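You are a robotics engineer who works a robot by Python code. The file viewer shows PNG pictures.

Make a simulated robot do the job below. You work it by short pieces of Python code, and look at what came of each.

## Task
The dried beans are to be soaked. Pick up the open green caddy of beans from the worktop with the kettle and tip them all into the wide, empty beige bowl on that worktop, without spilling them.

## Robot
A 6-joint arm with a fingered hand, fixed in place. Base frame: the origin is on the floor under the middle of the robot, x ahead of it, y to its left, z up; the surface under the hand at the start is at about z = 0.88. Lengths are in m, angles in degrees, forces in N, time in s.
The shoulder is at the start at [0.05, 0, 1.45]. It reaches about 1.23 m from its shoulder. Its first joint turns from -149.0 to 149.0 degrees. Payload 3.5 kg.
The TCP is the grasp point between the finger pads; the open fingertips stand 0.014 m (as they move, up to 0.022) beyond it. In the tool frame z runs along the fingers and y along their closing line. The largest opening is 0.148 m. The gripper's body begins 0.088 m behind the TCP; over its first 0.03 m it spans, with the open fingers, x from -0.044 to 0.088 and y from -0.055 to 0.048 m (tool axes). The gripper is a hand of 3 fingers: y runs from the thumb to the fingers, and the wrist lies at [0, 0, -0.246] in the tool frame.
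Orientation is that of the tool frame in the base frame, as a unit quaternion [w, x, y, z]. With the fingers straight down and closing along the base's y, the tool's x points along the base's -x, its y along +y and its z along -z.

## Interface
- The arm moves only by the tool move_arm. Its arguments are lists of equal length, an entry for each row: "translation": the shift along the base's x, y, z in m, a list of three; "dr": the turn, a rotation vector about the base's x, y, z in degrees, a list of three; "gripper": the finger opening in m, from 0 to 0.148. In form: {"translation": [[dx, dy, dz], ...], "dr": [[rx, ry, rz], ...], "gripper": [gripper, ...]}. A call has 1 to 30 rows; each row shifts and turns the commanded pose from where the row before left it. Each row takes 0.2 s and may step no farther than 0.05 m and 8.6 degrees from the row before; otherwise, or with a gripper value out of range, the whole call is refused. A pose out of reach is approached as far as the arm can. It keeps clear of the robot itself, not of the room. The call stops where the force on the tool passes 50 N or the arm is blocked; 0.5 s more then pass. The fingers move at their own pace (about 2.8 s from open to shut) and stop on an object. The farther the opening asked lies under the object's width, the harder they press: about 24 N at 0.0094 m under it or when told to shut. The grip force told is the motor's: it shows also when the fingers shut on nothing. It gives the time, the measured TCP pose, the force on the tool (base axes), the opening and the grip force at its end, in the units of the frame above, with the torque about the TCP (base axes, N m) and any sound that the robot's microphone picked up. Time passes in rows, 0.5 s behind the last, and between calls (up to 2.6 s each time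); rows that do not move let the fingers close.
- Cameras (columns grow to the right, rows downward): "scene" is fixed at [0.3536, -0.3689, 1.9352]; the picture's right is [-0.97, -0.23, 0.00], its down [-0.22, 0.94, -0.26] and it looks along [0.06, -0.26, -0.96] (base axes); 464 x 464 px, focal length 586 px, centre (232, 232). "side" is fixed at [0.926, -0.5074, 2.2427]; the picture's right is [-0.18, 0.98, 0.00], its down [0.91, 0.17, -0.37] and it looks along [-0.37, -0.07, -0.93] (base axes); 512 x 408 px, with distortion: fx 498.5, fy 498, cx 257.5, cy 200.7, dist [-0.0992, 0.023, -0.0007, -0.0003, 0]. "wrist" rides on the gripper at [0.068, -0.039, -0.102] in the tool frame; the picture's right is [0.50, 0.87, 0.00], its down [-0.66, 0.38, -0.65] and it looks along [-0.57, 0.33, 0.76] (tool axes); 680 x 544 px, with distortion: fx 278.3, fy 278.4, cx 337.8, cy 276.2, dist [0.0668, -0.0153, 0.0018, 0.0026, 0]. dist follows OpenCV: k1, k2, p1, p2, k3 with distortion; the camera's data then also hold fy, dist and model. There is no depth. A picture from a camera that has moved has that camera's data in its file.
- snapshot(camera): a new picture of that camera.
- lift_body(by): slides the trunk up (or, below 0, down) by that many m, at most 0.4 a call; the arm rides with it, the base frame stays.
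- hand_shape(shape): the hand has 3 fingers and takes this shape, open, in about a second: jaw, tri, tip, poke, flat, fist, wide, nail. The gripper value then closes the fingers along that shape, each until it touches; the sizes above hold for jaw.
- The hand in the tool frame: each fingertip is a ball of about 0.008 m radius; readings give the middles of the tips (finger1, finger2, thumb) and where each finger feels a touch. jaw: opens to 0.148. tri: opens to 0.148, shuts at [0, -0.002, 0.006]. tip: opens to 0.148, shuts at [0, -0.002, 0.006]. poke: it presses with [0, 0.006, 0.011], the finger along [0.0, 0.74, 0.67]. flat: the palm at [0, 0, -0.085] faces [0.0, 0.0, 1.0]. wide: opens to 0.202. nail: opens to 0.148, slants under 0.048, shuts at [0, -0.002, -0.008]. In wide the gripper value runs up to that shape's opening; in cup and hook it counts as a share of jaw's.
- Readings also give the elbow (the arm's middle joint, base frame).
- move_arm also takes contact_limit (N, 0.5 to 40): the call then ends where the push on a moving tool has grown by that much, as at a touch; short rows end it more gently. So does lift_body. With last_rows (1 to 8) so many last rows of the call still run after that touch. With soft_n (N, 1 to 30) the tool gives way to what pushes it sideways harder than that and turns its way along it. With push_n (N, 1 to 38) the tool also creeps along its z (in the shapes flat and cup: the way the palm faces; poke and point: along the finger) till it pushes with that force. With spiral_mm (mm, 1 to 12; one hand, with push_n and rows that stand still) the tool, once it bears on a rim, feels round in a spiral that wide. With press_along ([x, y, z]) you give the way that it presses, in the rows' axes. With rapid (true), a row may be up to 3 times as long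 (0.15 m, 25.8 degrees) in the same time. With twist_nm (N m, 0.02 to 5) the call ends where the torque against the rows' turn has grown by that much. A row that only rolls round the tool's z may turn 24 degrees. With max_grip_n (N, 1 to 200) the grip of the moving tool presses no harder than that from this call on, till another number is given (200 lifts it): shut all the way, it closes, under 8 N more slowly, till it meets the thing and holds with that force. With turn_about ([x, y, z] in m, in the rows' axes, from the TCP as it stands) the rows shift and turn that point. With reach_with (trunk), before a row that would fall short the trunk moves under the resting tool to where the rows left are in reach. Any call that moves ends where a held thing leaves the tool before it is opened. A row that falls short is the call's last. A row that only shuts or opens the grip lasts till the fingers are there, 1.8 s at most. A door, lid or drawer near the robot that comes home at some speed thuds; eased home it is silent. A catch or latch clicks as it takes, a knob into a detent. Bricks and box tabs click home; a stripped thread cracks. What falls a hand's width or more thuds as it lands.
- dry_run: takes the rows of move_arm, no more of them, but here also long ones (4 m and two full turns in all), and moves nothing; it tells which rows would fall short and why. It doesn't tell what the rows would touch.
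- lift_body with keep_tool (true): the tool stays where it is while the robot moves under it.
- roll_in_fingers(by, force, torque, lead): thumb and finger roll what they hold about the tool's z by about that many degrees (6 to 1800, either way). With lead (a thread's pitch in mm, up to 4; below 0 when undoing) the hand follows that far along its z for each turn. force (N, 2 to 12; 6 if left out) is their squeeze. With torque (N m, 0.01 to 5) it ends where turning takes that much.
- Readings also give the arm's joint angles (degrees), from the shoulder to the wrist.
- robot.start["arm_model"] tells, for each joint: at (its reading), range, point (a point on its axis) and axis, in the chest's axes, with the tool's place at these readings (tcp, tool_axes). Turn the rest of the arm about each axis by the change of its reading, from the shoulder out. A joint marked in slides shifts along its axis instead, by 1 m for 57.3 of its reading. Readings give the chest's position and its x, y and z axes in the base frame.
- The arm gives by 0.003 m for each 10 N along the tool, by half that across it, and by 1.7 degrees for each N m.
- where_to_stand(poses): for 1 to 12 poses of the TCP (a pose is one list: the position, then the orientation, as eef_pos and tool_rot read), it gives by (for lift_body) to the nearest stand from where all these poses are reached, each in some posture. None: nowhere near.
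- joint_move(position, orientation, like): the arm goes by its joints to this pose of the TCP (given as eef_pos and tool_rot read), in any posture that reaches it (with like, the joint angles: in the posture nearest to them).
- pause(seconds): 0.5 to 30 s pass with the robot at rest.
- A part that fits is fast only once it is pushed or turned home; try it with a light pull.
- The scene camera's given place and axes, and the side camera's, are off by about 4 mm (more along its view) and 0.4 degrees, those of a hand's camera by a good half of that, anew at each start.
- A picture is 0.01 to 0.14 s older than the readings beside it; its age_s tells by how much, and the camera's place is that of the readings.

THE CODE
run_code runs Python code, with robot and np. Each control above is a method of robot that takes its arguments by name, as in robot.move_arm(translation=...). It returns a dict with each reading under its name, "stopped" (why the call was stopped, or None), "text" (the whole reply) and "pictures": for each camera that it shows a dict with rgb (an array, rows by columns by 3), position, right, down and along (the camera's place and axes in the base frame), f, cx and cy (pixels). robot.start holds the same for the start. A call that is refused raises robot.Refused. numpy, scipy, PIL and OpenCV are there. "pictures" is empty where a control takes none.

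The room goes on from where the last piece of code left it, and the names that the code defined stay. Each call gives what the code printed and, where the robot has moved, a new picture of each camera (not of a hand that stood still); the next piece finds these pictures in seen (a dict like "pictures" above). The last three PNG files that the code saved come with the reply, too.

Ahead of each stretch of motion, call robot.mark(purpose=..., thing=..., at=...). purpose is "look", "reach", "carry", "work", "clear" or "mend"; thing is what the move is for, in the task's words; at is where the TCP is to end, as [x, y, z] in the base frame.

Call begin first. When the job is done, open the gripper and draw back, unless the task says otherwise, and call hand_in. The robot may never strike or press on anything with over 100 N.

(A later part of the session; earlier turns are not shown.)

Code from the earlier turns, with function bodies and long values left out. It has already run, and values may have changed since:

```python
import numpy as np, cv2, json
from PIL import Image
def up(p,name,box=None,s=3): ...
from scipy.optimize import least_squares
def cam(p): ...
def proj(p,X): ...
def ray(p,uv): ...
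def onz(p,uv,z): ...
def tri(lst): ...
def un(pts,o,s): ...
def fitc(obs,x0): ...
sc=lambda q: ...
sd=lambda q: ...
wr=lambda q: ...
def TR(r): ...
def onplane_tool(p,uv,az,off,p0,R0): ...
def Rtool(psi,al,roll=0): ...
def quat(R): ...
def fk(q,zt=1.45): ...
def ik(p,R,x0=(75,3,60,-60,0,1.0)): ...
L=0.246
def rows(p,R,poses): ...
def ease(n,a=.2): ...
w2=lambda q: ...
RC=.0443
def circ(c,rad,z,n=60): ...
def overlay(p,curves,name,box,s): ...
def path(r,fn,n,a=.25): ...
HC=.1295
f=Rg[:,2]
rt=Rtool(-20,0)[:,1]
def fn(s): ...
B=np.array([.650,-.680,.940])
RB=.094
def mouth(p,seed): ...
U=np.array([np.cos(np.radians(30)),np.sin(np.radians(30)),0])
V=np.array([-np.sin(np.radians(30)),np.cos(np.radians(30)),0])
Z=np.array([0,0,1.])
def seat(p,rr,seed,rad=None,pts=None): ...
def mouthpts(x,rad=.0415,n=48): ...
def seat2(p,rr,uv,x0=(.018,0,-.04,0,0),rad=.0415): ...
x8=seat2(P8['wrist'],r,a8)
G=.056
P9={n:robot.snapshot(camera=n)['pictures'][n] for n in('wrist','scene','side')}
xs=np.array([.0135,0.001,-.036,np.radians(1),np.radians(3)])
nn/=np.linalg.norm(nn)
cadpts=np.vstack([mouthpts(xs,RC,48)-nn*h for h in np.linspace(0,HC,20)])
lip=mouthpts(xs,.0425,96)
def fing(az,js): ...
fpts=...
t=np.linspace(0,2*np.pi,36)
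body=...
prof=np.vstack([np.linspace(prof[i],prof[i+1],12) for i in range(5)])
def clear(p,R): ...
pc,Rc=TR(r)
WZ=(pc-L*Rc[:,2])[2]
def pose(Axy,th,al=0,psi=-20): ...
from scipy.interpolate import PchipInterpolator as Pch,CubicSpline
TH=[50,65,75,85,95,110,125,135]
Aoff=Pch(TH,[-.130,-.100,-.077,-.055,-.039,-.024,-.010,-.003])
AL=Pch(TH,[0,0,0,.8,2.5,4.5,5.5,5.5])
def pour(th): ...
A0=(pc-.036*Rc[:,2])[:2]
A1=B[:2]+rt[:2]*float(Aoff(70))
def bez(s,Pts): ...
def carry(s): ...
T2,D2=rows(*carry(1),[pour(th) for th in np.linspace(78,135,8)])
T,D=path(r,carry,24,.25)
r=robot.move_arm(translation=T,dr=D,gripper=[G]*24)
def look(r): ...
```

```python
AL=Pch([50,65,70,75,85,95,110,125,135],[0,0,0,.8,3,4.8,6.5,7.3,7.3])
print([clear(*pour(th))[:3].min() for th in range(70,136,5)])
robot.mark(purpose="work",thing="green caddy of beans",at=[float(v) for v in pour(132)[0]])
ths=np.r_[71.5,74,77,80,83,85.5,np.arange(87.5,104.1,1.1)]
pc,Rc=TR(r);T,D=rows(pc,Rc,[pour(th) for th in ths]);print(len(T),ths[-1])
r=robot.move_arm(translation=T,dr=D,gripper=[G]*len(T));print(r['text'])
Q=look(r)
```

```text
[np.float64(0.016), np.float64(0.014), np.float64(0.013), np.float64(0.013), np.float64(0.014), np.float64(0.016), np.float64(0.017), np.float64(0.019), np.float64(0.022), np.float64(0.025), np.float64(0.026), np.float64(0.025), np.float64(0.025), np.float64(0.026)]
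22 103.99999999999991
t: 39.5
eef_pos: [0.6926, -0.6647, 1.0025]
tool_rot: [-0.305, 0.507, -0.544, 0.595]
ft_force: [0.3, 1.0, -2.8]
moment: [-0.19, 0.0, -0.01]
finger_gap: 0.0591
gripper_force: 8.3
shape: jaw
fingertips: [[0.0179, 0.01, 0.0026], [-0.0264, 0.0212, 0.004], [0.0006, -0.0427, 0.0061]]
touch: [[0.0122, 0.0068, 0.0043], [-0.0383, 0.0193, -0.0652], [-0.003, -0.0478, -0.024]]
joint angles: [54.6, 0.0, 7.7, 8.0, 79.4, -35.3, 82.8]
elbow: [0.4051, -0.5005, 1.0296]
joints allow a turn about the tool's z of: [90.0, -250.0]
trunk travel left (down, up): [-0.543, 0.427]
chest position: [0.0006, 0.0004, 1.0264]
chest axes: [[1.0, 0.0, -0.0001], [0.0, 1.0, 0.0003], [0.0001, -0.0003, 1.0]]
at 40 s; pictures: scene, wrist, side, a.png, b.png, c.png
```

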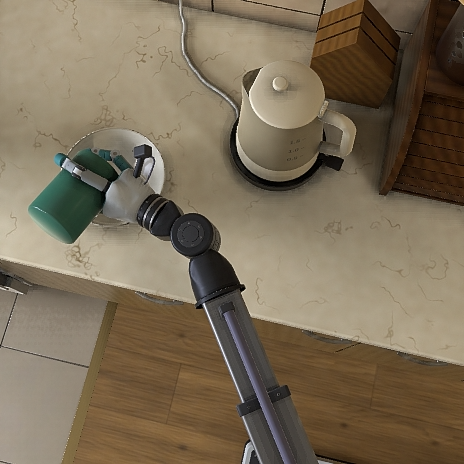

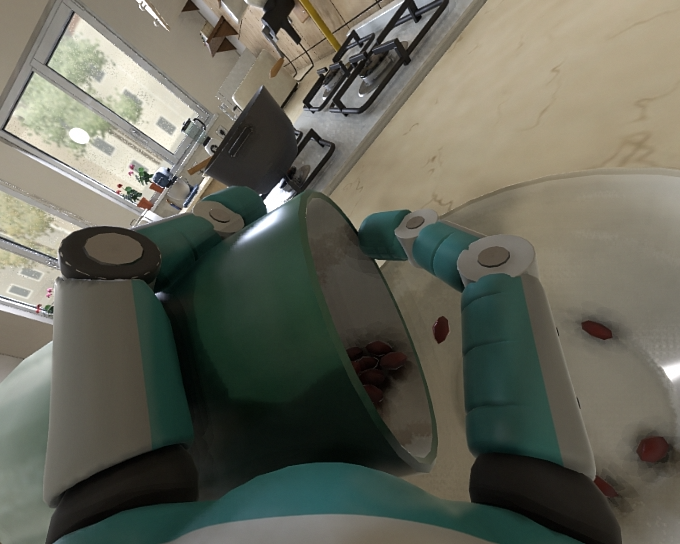

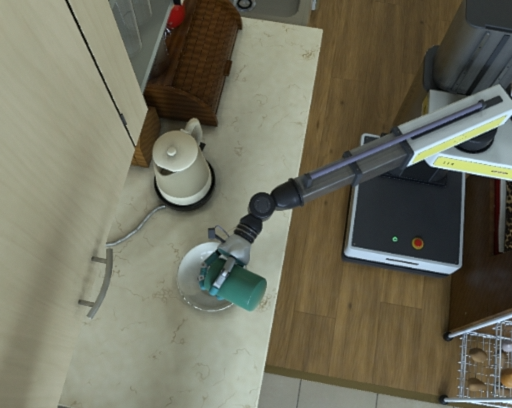

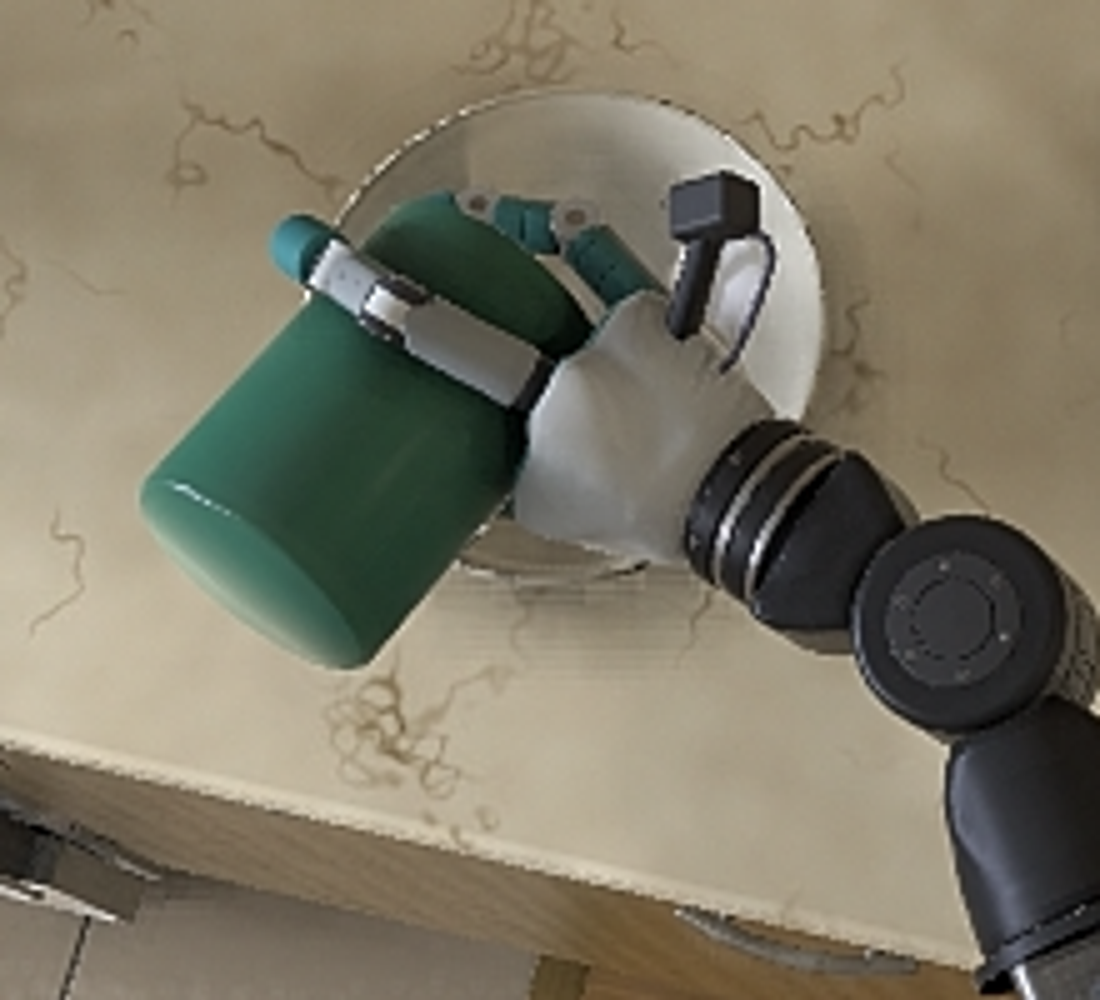

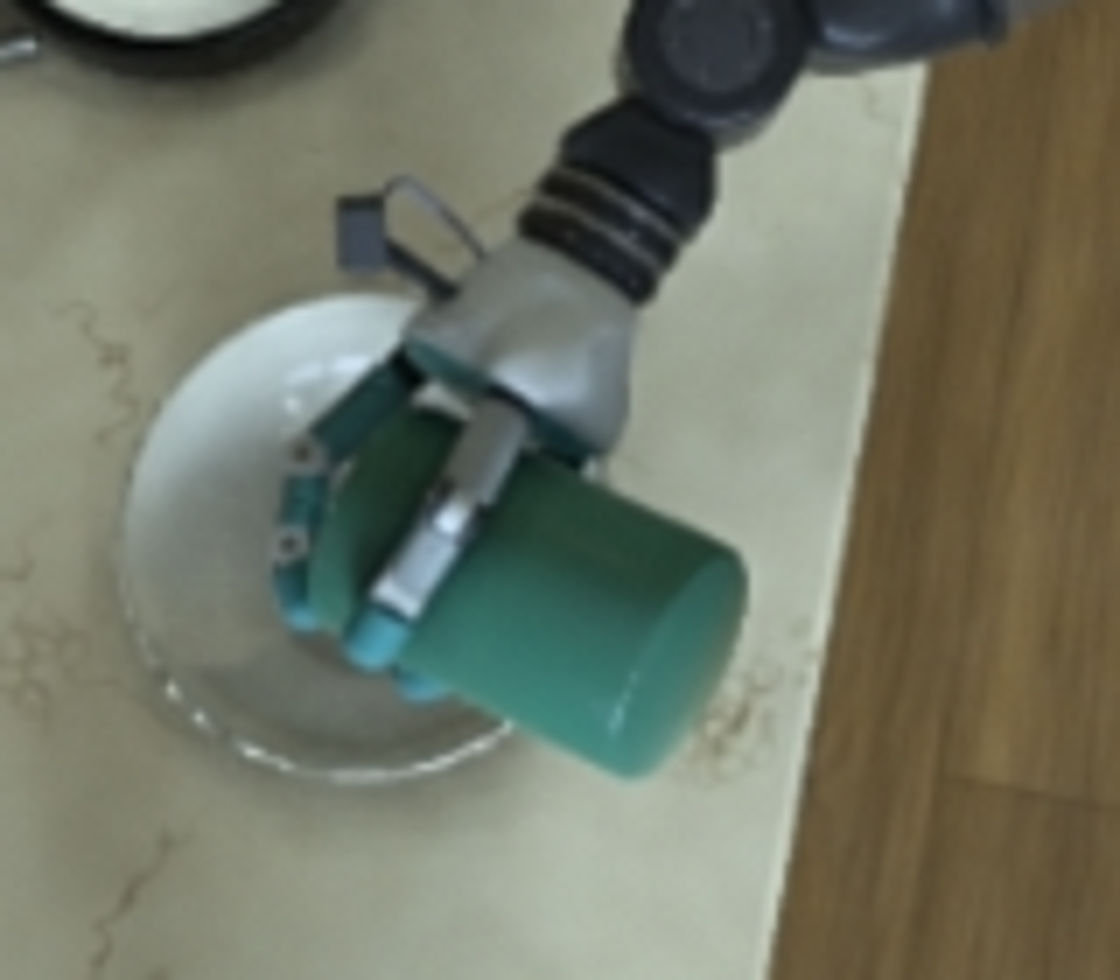

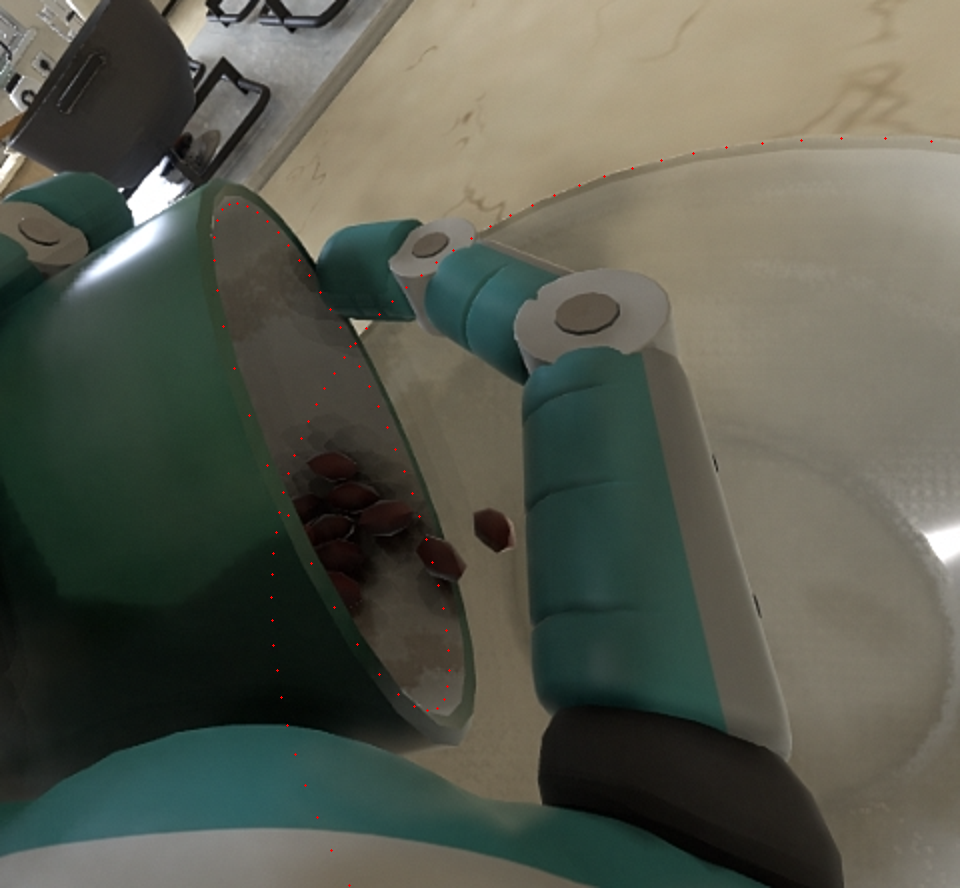

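```python
G=.050
ths=np.r_[np.linspace(104.6,116,20),117,118,119,120,121,122]
pc,Rc=TR(r);T,D=rows(pc,Rc,[pour(th) for th in ths])
r=robot.move_arm(translation=T,dr=D,gripper=[.054,.052]+[G]*(len(T)-2),max_grip_n=18);print(r['text'])
Q=look(r)
```

```text
t: 46.6
eef_pos: [0.6896, -0.6799, 0.9977]
tool_rot: [0.388, -0.418, 0.623, -0.535]
ft_force: [0.3, 0.9, -1.4]
moment: [-0.12, -0.04, 0.01]
finger_gap: 0.0587
gripper_force: 18.2
shape: jaw
fingertips: [[0.0138, 0.0086, 0.0001], [-0.0234, 0.0201, 0.0023], [0.0009, -0.0411, 0.0057]]
touch: [[0.0108, 0.0064, 0.0065], [-0.0378, 0.0193, -0.066], [-0.0022, -0.0466, -0.0234]]
joint angles: [55.5, 0.0, 8.0, 8.3, 77.7, -35.9, 102.2]
elbow: [0.401, -0.5157, 1.0305]
joints allow a turn about the tool's z of: [70.0, -270.0]
trunk travel left (down, up): [-0.543, 0.427]
chest position: [0.0007, -0.001, 1.0271]
chest axes: [[1.0, 0.0, -0.0001], [0.0, 1.0, 0.0001], [0.0001, -0.0001, 1.0]]
at 47 s; pictures: scene, wrist, side, a.png, b.png, c.png
```

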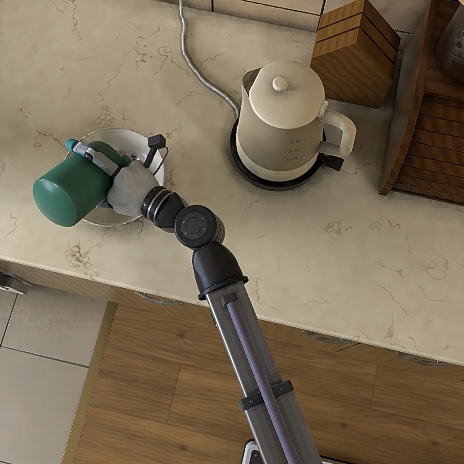

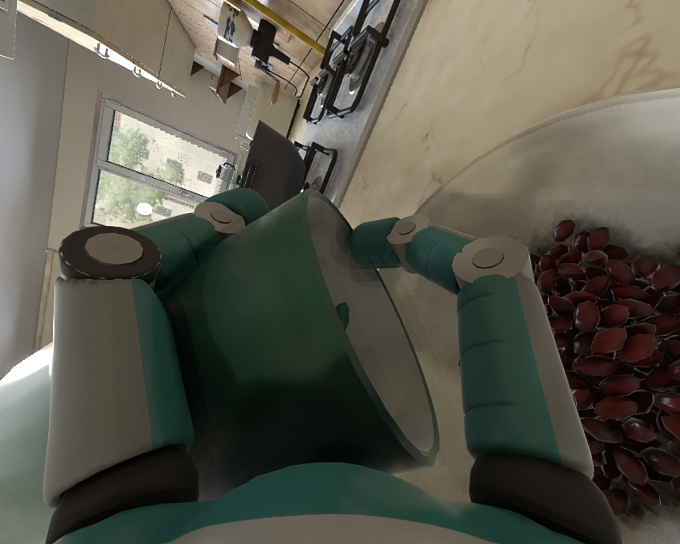

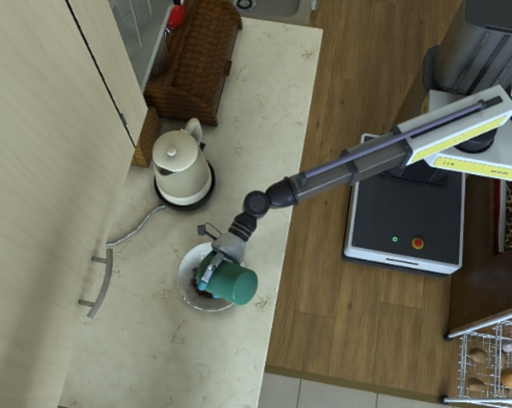

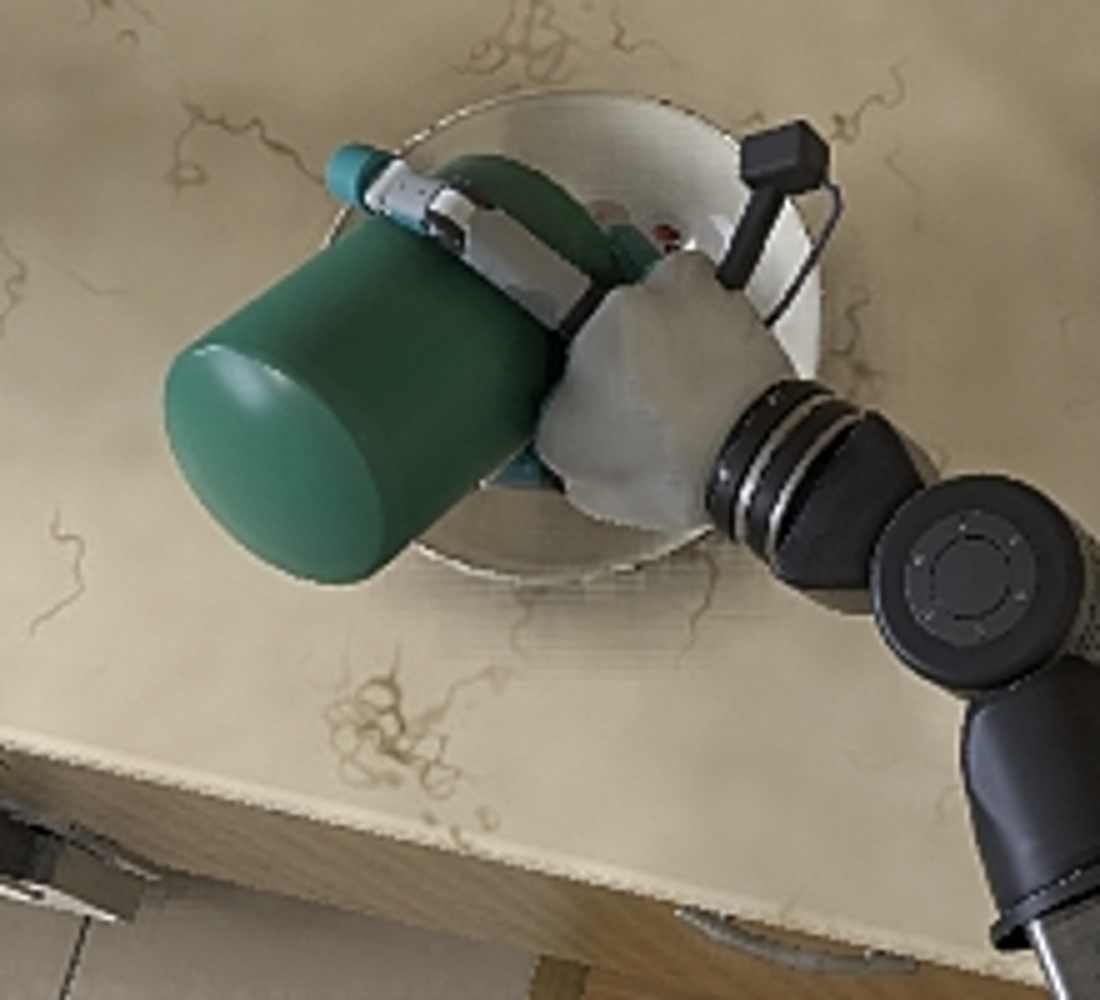

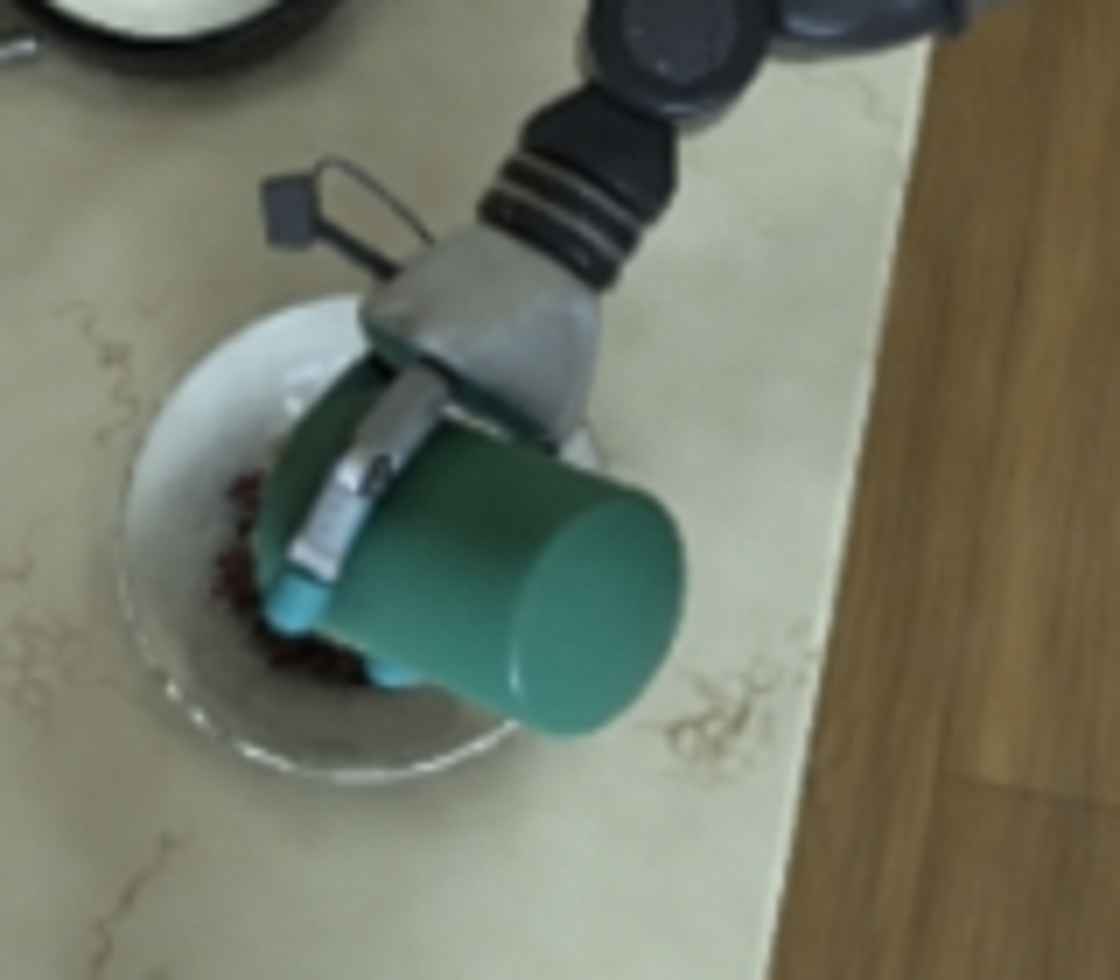

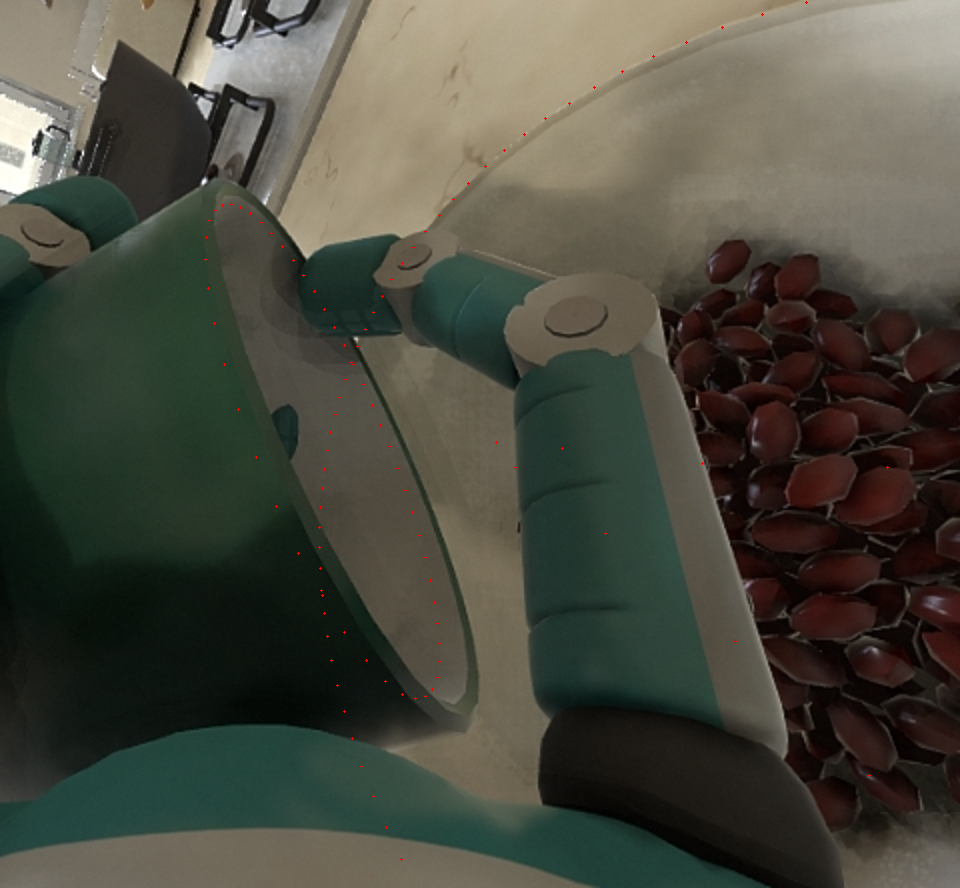

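```python
aa=un([(226,195),(216,222),(232,300),(272,415),(318,520),(372,625),(420,685),(452,702),(467,680),(458,600),(425,500),(385,410),(275,235),(248,203)],(200,100),2)
xn=seat2(Q['wrist'],r,aa,xs)
pc,Rc=TR(r);n2=U+xn[3]*V+xn[4]*Z;n2/=np.linalg.norm(n2);print('tilt',np.degrees(np.arccos((Rc@n2)[2])))
overlay(Q['wrist'],[pc+mouthpts(xn)@Rc.T],'a.png',(260,170,460,490),4)
overlay(Q['side'],[pc+mouthpts(xn,RC)@Rc.T,pc+(mouthpts(xn,RC)-n2*HC)@Rc.T],'b.png',(160,200,320,340),7)
print([clear(*pour(th))[:3].min() for th in (125,135,140)])
```

```text
[ 0.0169 -0.0004 -0.0378] [0.4 5.2] 1.08
tilt 122.78722563052457
[np.float64(0.025), np.float64(0.026), np.float64(0.025)]
at 47 s; pictures: a.png, b.png
```

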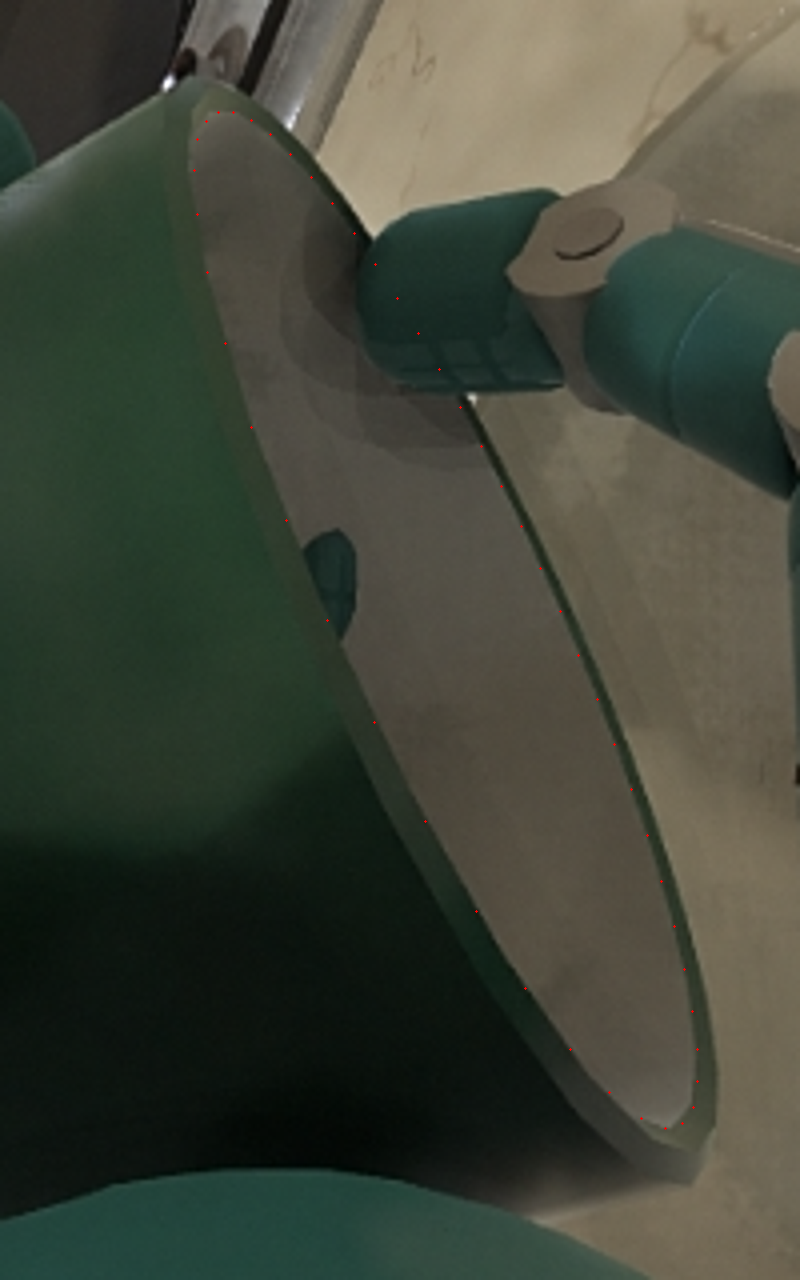

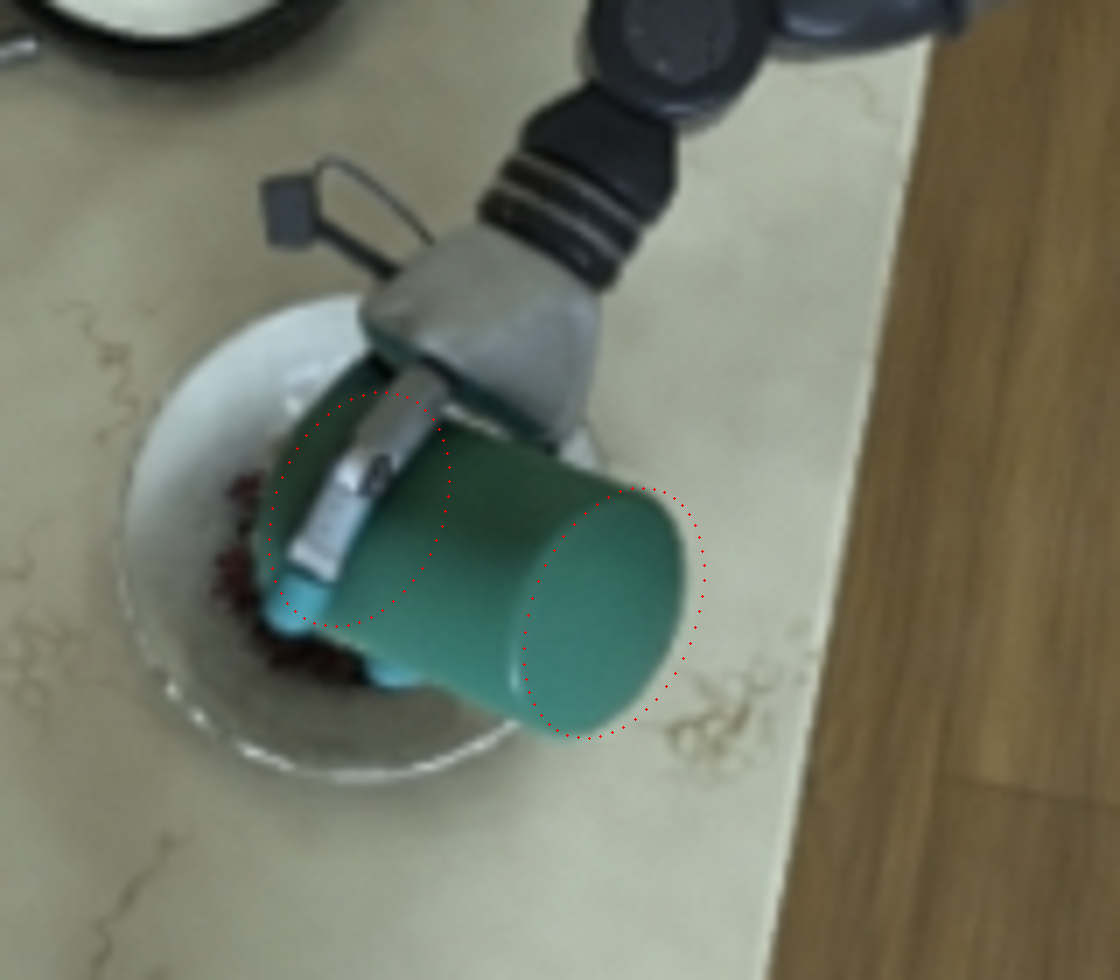

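```python
ths=[124,127,130,133,135,135,135,133,128,121,113,105,97,89,82,76,72,70]
pc,Rc=TR(r);T,D=rows(pc,Rc,[pour(th) for th in ths[:7]])
r=robot.move_arm(translation=T,dr=D,gripper=[G]*len(T));print(r['text'])
Qe={n:robot.snapshot(camera=n)['pictures'][n] for n in('wrist',)}
Image.fromarray(Qe['wrist']['rgb']).save('c.png')
Ct=np.array([.402,-.562,.88])
def upright(x):
    n=U+x[3]*V+x[4]*Z;n/=np.linalg.norm(n)
    o=least_squares(lambda a:(Rtool(-20,a[0],a[1]-30)@n)[:2],[0,0]).x
    R=Rtool(-20,o[0],o[1]-30);foot=x[0]*U+x[1]*V+x[2]*Z-n*HC
    p=Ct-R@foot;return p,R,o,foot
pt,Rt,oo,foot=upright(xn);print(pt,oo)
Ae=(pt-.036*Rt[:,2])[:2]
def back(s):
    if s<.4: return pour(135-65*s/.4)
    u=(s-.4)/.6
    return pose(bez(1-u,[Ae,Ae+[.10,.03],A1-rt[:2]*.085-f[:2]*.04,A1]),70+(oo[1]-70)*u,oo[0]*u*u*(3-2*u))
print(np.min([clear(*back(s))[:4] for s in np.linspace(0,1,30)],0))
T,D=path(r,back,30,.15);print(np.linalg.norm(T,axis=1).max(),np.linalg.norm(D,axis=1).max())
if r['stopped'] is None and r['gripper_force']>6:
    robot.mark(purpose="carry",thing="emptied green caddy",at=[float(v) for v in pt])
    r=robot.move_arm(translation=T,dr=D,gripper=[G]*30);print(r['text'])
    Q={n:robot.snapshot(camera=n)['pictures'][n] for n in('wrist','scene','side')}
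    up(Q['scene'],'a.png',(30,100,330,350),4);up(Q['wrist'],'b.png',(260,170,460,490),4)
```

```text
t: 48.5
eef_pos: [0.6825, -0.6886, 0.9965]
tool_rot: [0.447, -0.348, 0.666, -0.486]
ft_force: [-0.3, 0.1, -1.0]
mean force: [-0.41, -0.39, -1.85]
moment: [-0.06, -0.03, 0.02]
finger_gap: 0.0587
gripper_force: 17.9
shape: jaw
fingertips: [[0.0138, 0.0086, 0.0001], [-0.0234, 0.0201, 0.0023], [0.0009, -0.0411, 0.0057]]
touch: [[0.0109, 0.0065, 0.006], [-0.0377, 0.0193, -0.0662], [-0.0034, -0.047, -0.0224]]
joint angles: [56.3, 0.0, 8.1, 8.4, 77.8, -37.2, 114.6]
elbow: [0.3972, -0.5232, 1.0291]
joints allow a turn about the tool's z of: [50.0, -280.0]
trunk travel left (down, up): [-0.543, 0.427]
chest position: [0.0007, -0.0011, 1.0271]
chest axes: [[1.0, 0.0, -0.0001], [0.0, 1.0, 0.0002], [0.0001, -0.0002, 1.0]]
[ 0.4386354  -0.57589618  0.99612873] [-5.18103682 -0.36050805]
[0.03  0.013 0.025 0.037]
0.02384034072987593 6.514787827237471
t: 55.0
eef_pos: [0.4384, -0.5762, 1.051]
tool_rot: [0.312, 0.671, 0.062, 0.67]
ft_force: [0.5, -0.1, -2.2]
moment: [-0.04, -0.04, -0.02]
finger_gap: 0.0584
gripper_force: 18.0
shape: jaw
fingertips: [[0.013, 0.008, -0.0003], [-0.0234, 0.0201, 0.0023], [0.0009, -0.0411, 0.0057]]
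touch: [[0.0103, 0.0059, 0.0059], [-0.0379, 0.0188, -0.0654], [-0.0032, -0.0465, -0.0228]]
joint angles: [72.1, 0.0, 2.1, 2.4, 96.7, -52.5, -34.4]
elbow: [0.179, -0.3987, 1.03]
joints allow a turn about the tool's z of: [200.0, -130.0]
trunk travel left (down, up): [-0.543, 0.427]
chest position: [0.0007, -0.001, 1.0273]
chest axes: [[1.0, 0.0, -0.0001], [0.0, 1.0, 0.0001], [0.0001, -0.0001, 1.0]]
at 55 s; pictures: scene, wrist, side, c.png, a.png, b.png
```

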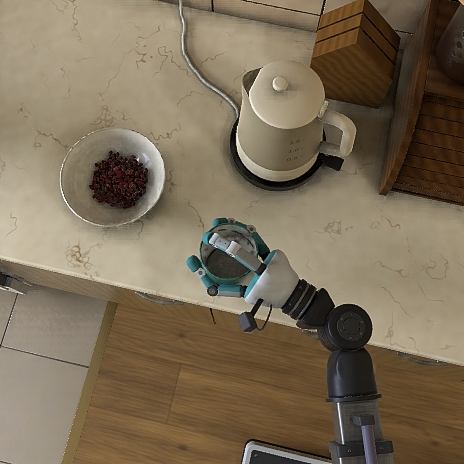

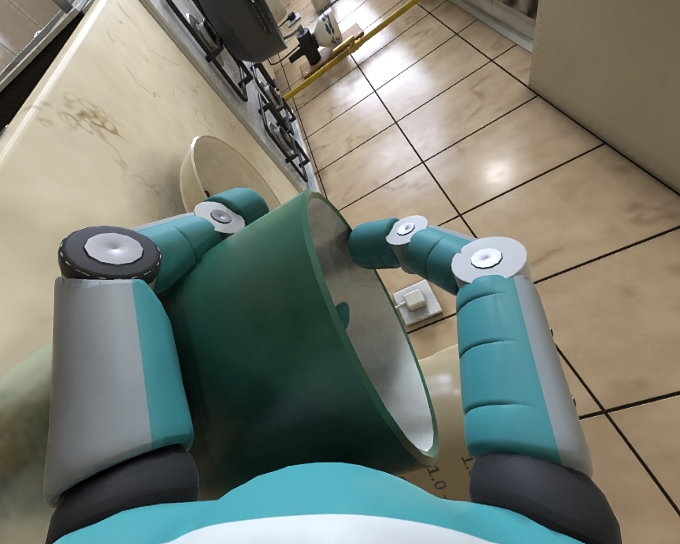

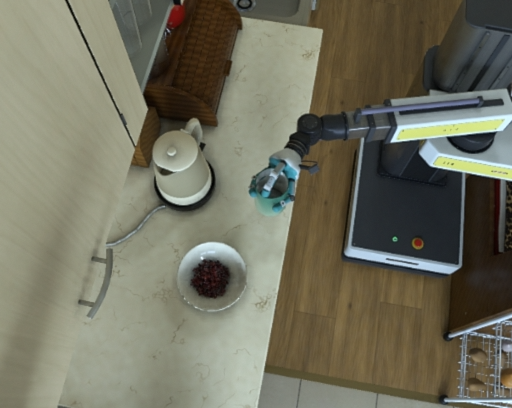

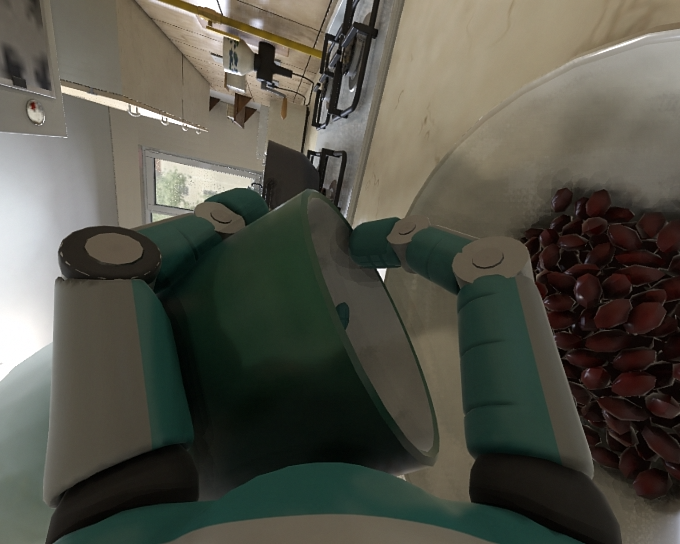

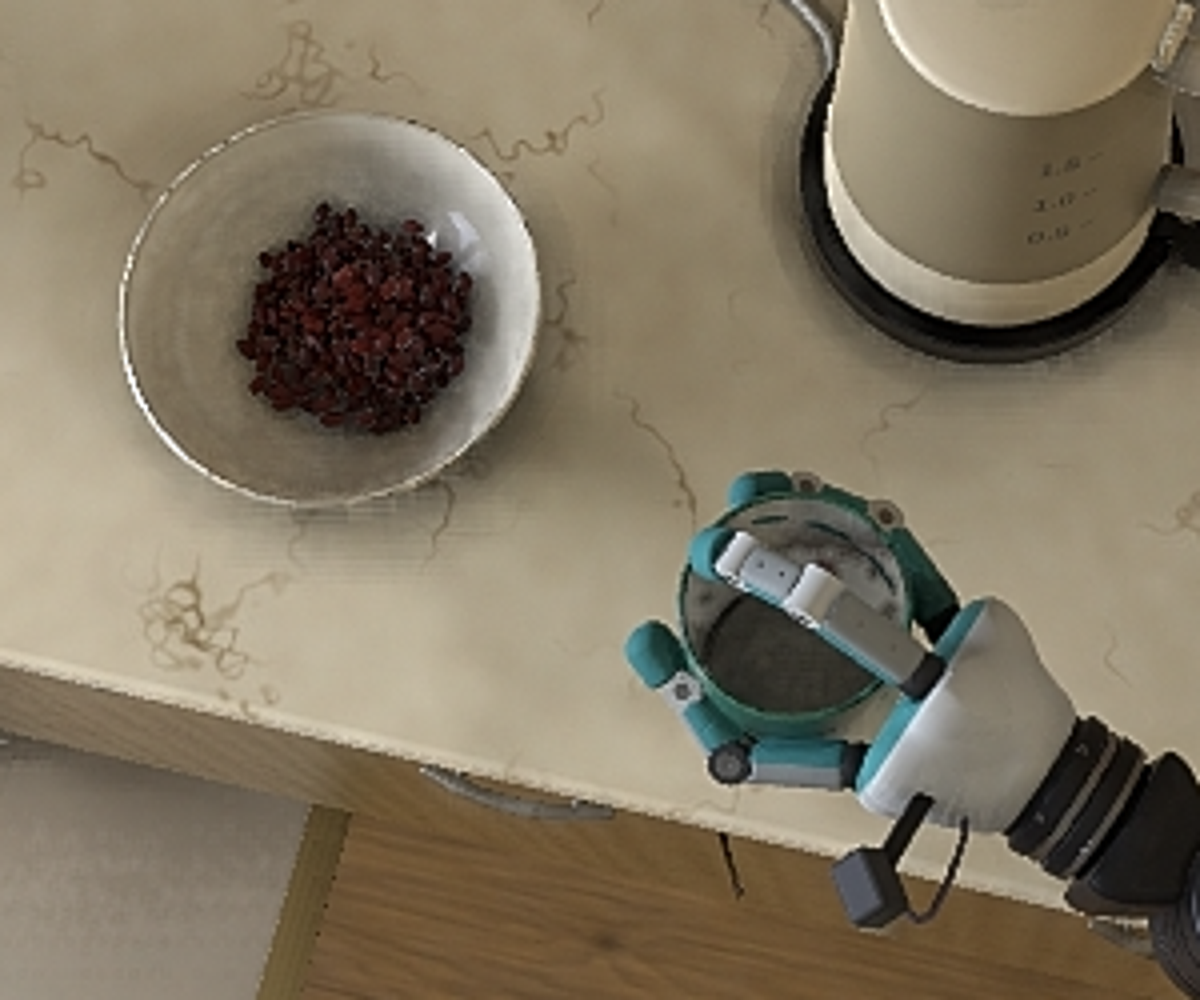

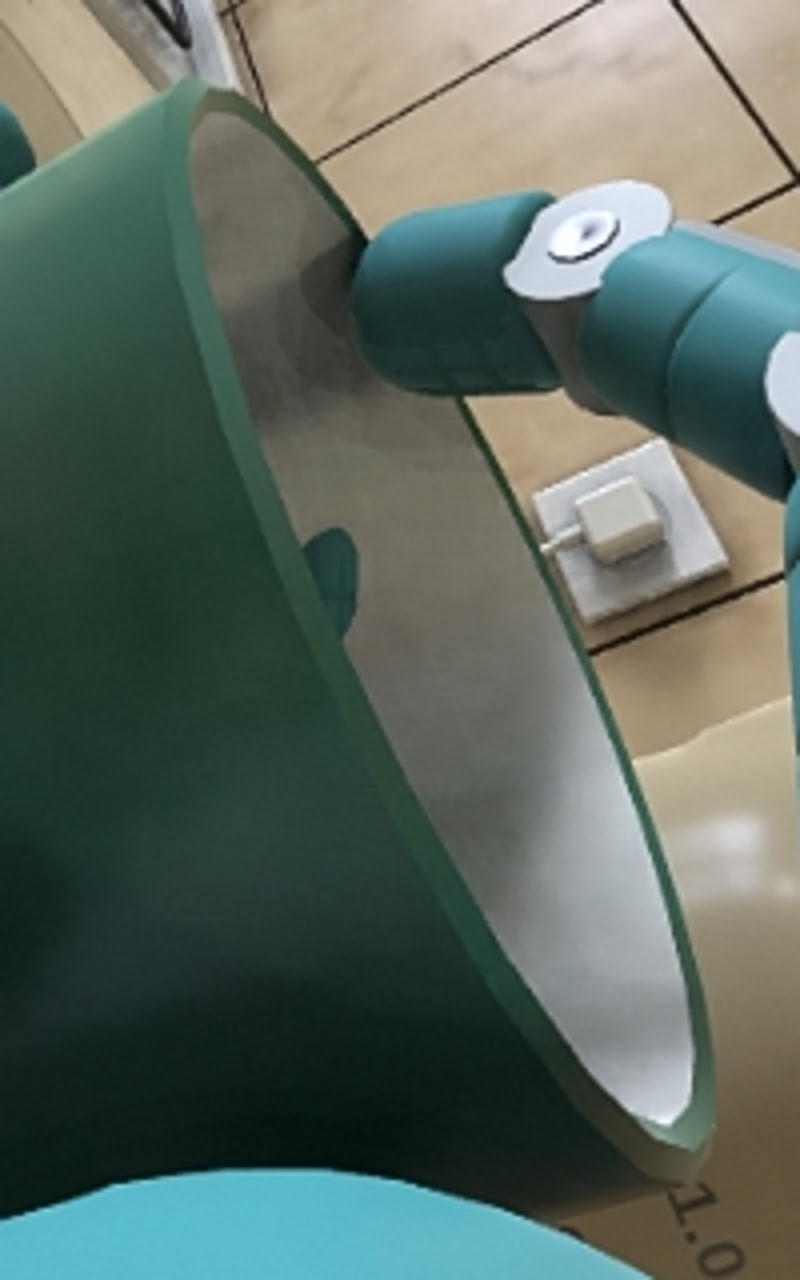

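```python
r=robot.lift_body(by=-0.059,contact_limit=3);print(r['text'])
Q={n:robot.snapshot(camera=n)['pictures'][n] for n in('wrist','scene','side')}
up(Q['scene'],'a.png',(170,200,330,340),7);up(Q['side'],'b.png',(230,140,340,240),9)
```

```text
t: 59.1
eef_pos: [0.4391, -0.5761, 0.997]
tool_rot: [0.312, 0.672, 0.061, 0.669]
ft_force: [0.7, 0.1, -0.5]
moment: [0.04, -0.04, -0.03]
finger_gap: 0.0575
gripper_force: 18.4
shape: jaw
fingertips: [[0.0131, 0.0066, 0.0], [-0.0238, 0.0202, 0.003], [0.0009, -0.0411, 0.0057]]
touch: [[0.0102, 0.0057, 0.0065], [-0.038, 0.0183, -0.0656], [-0.0026, -0.0472, -0.023]]
joint angles: [72.1, 0.0, 2.1, 2.4, 96.5, -52.5, -34.1]
elbow: [0.1803, -0.3983, 0.9738]
trunk travel left (down, up): [-0.491, 0.479]
chest position: [0.0015, 0.0, 0.9754]
chest axes: [[1.0, 0.0, 0.0], [0.0, 1.0, 0.0001], [0.0, -0.0001, 1.0]]
stopped: the force on the tool changed by as much as was asked; the commanded pose is now the measured one
at 59 s; pictures: scene, wrist, side, a.png, b.png
```

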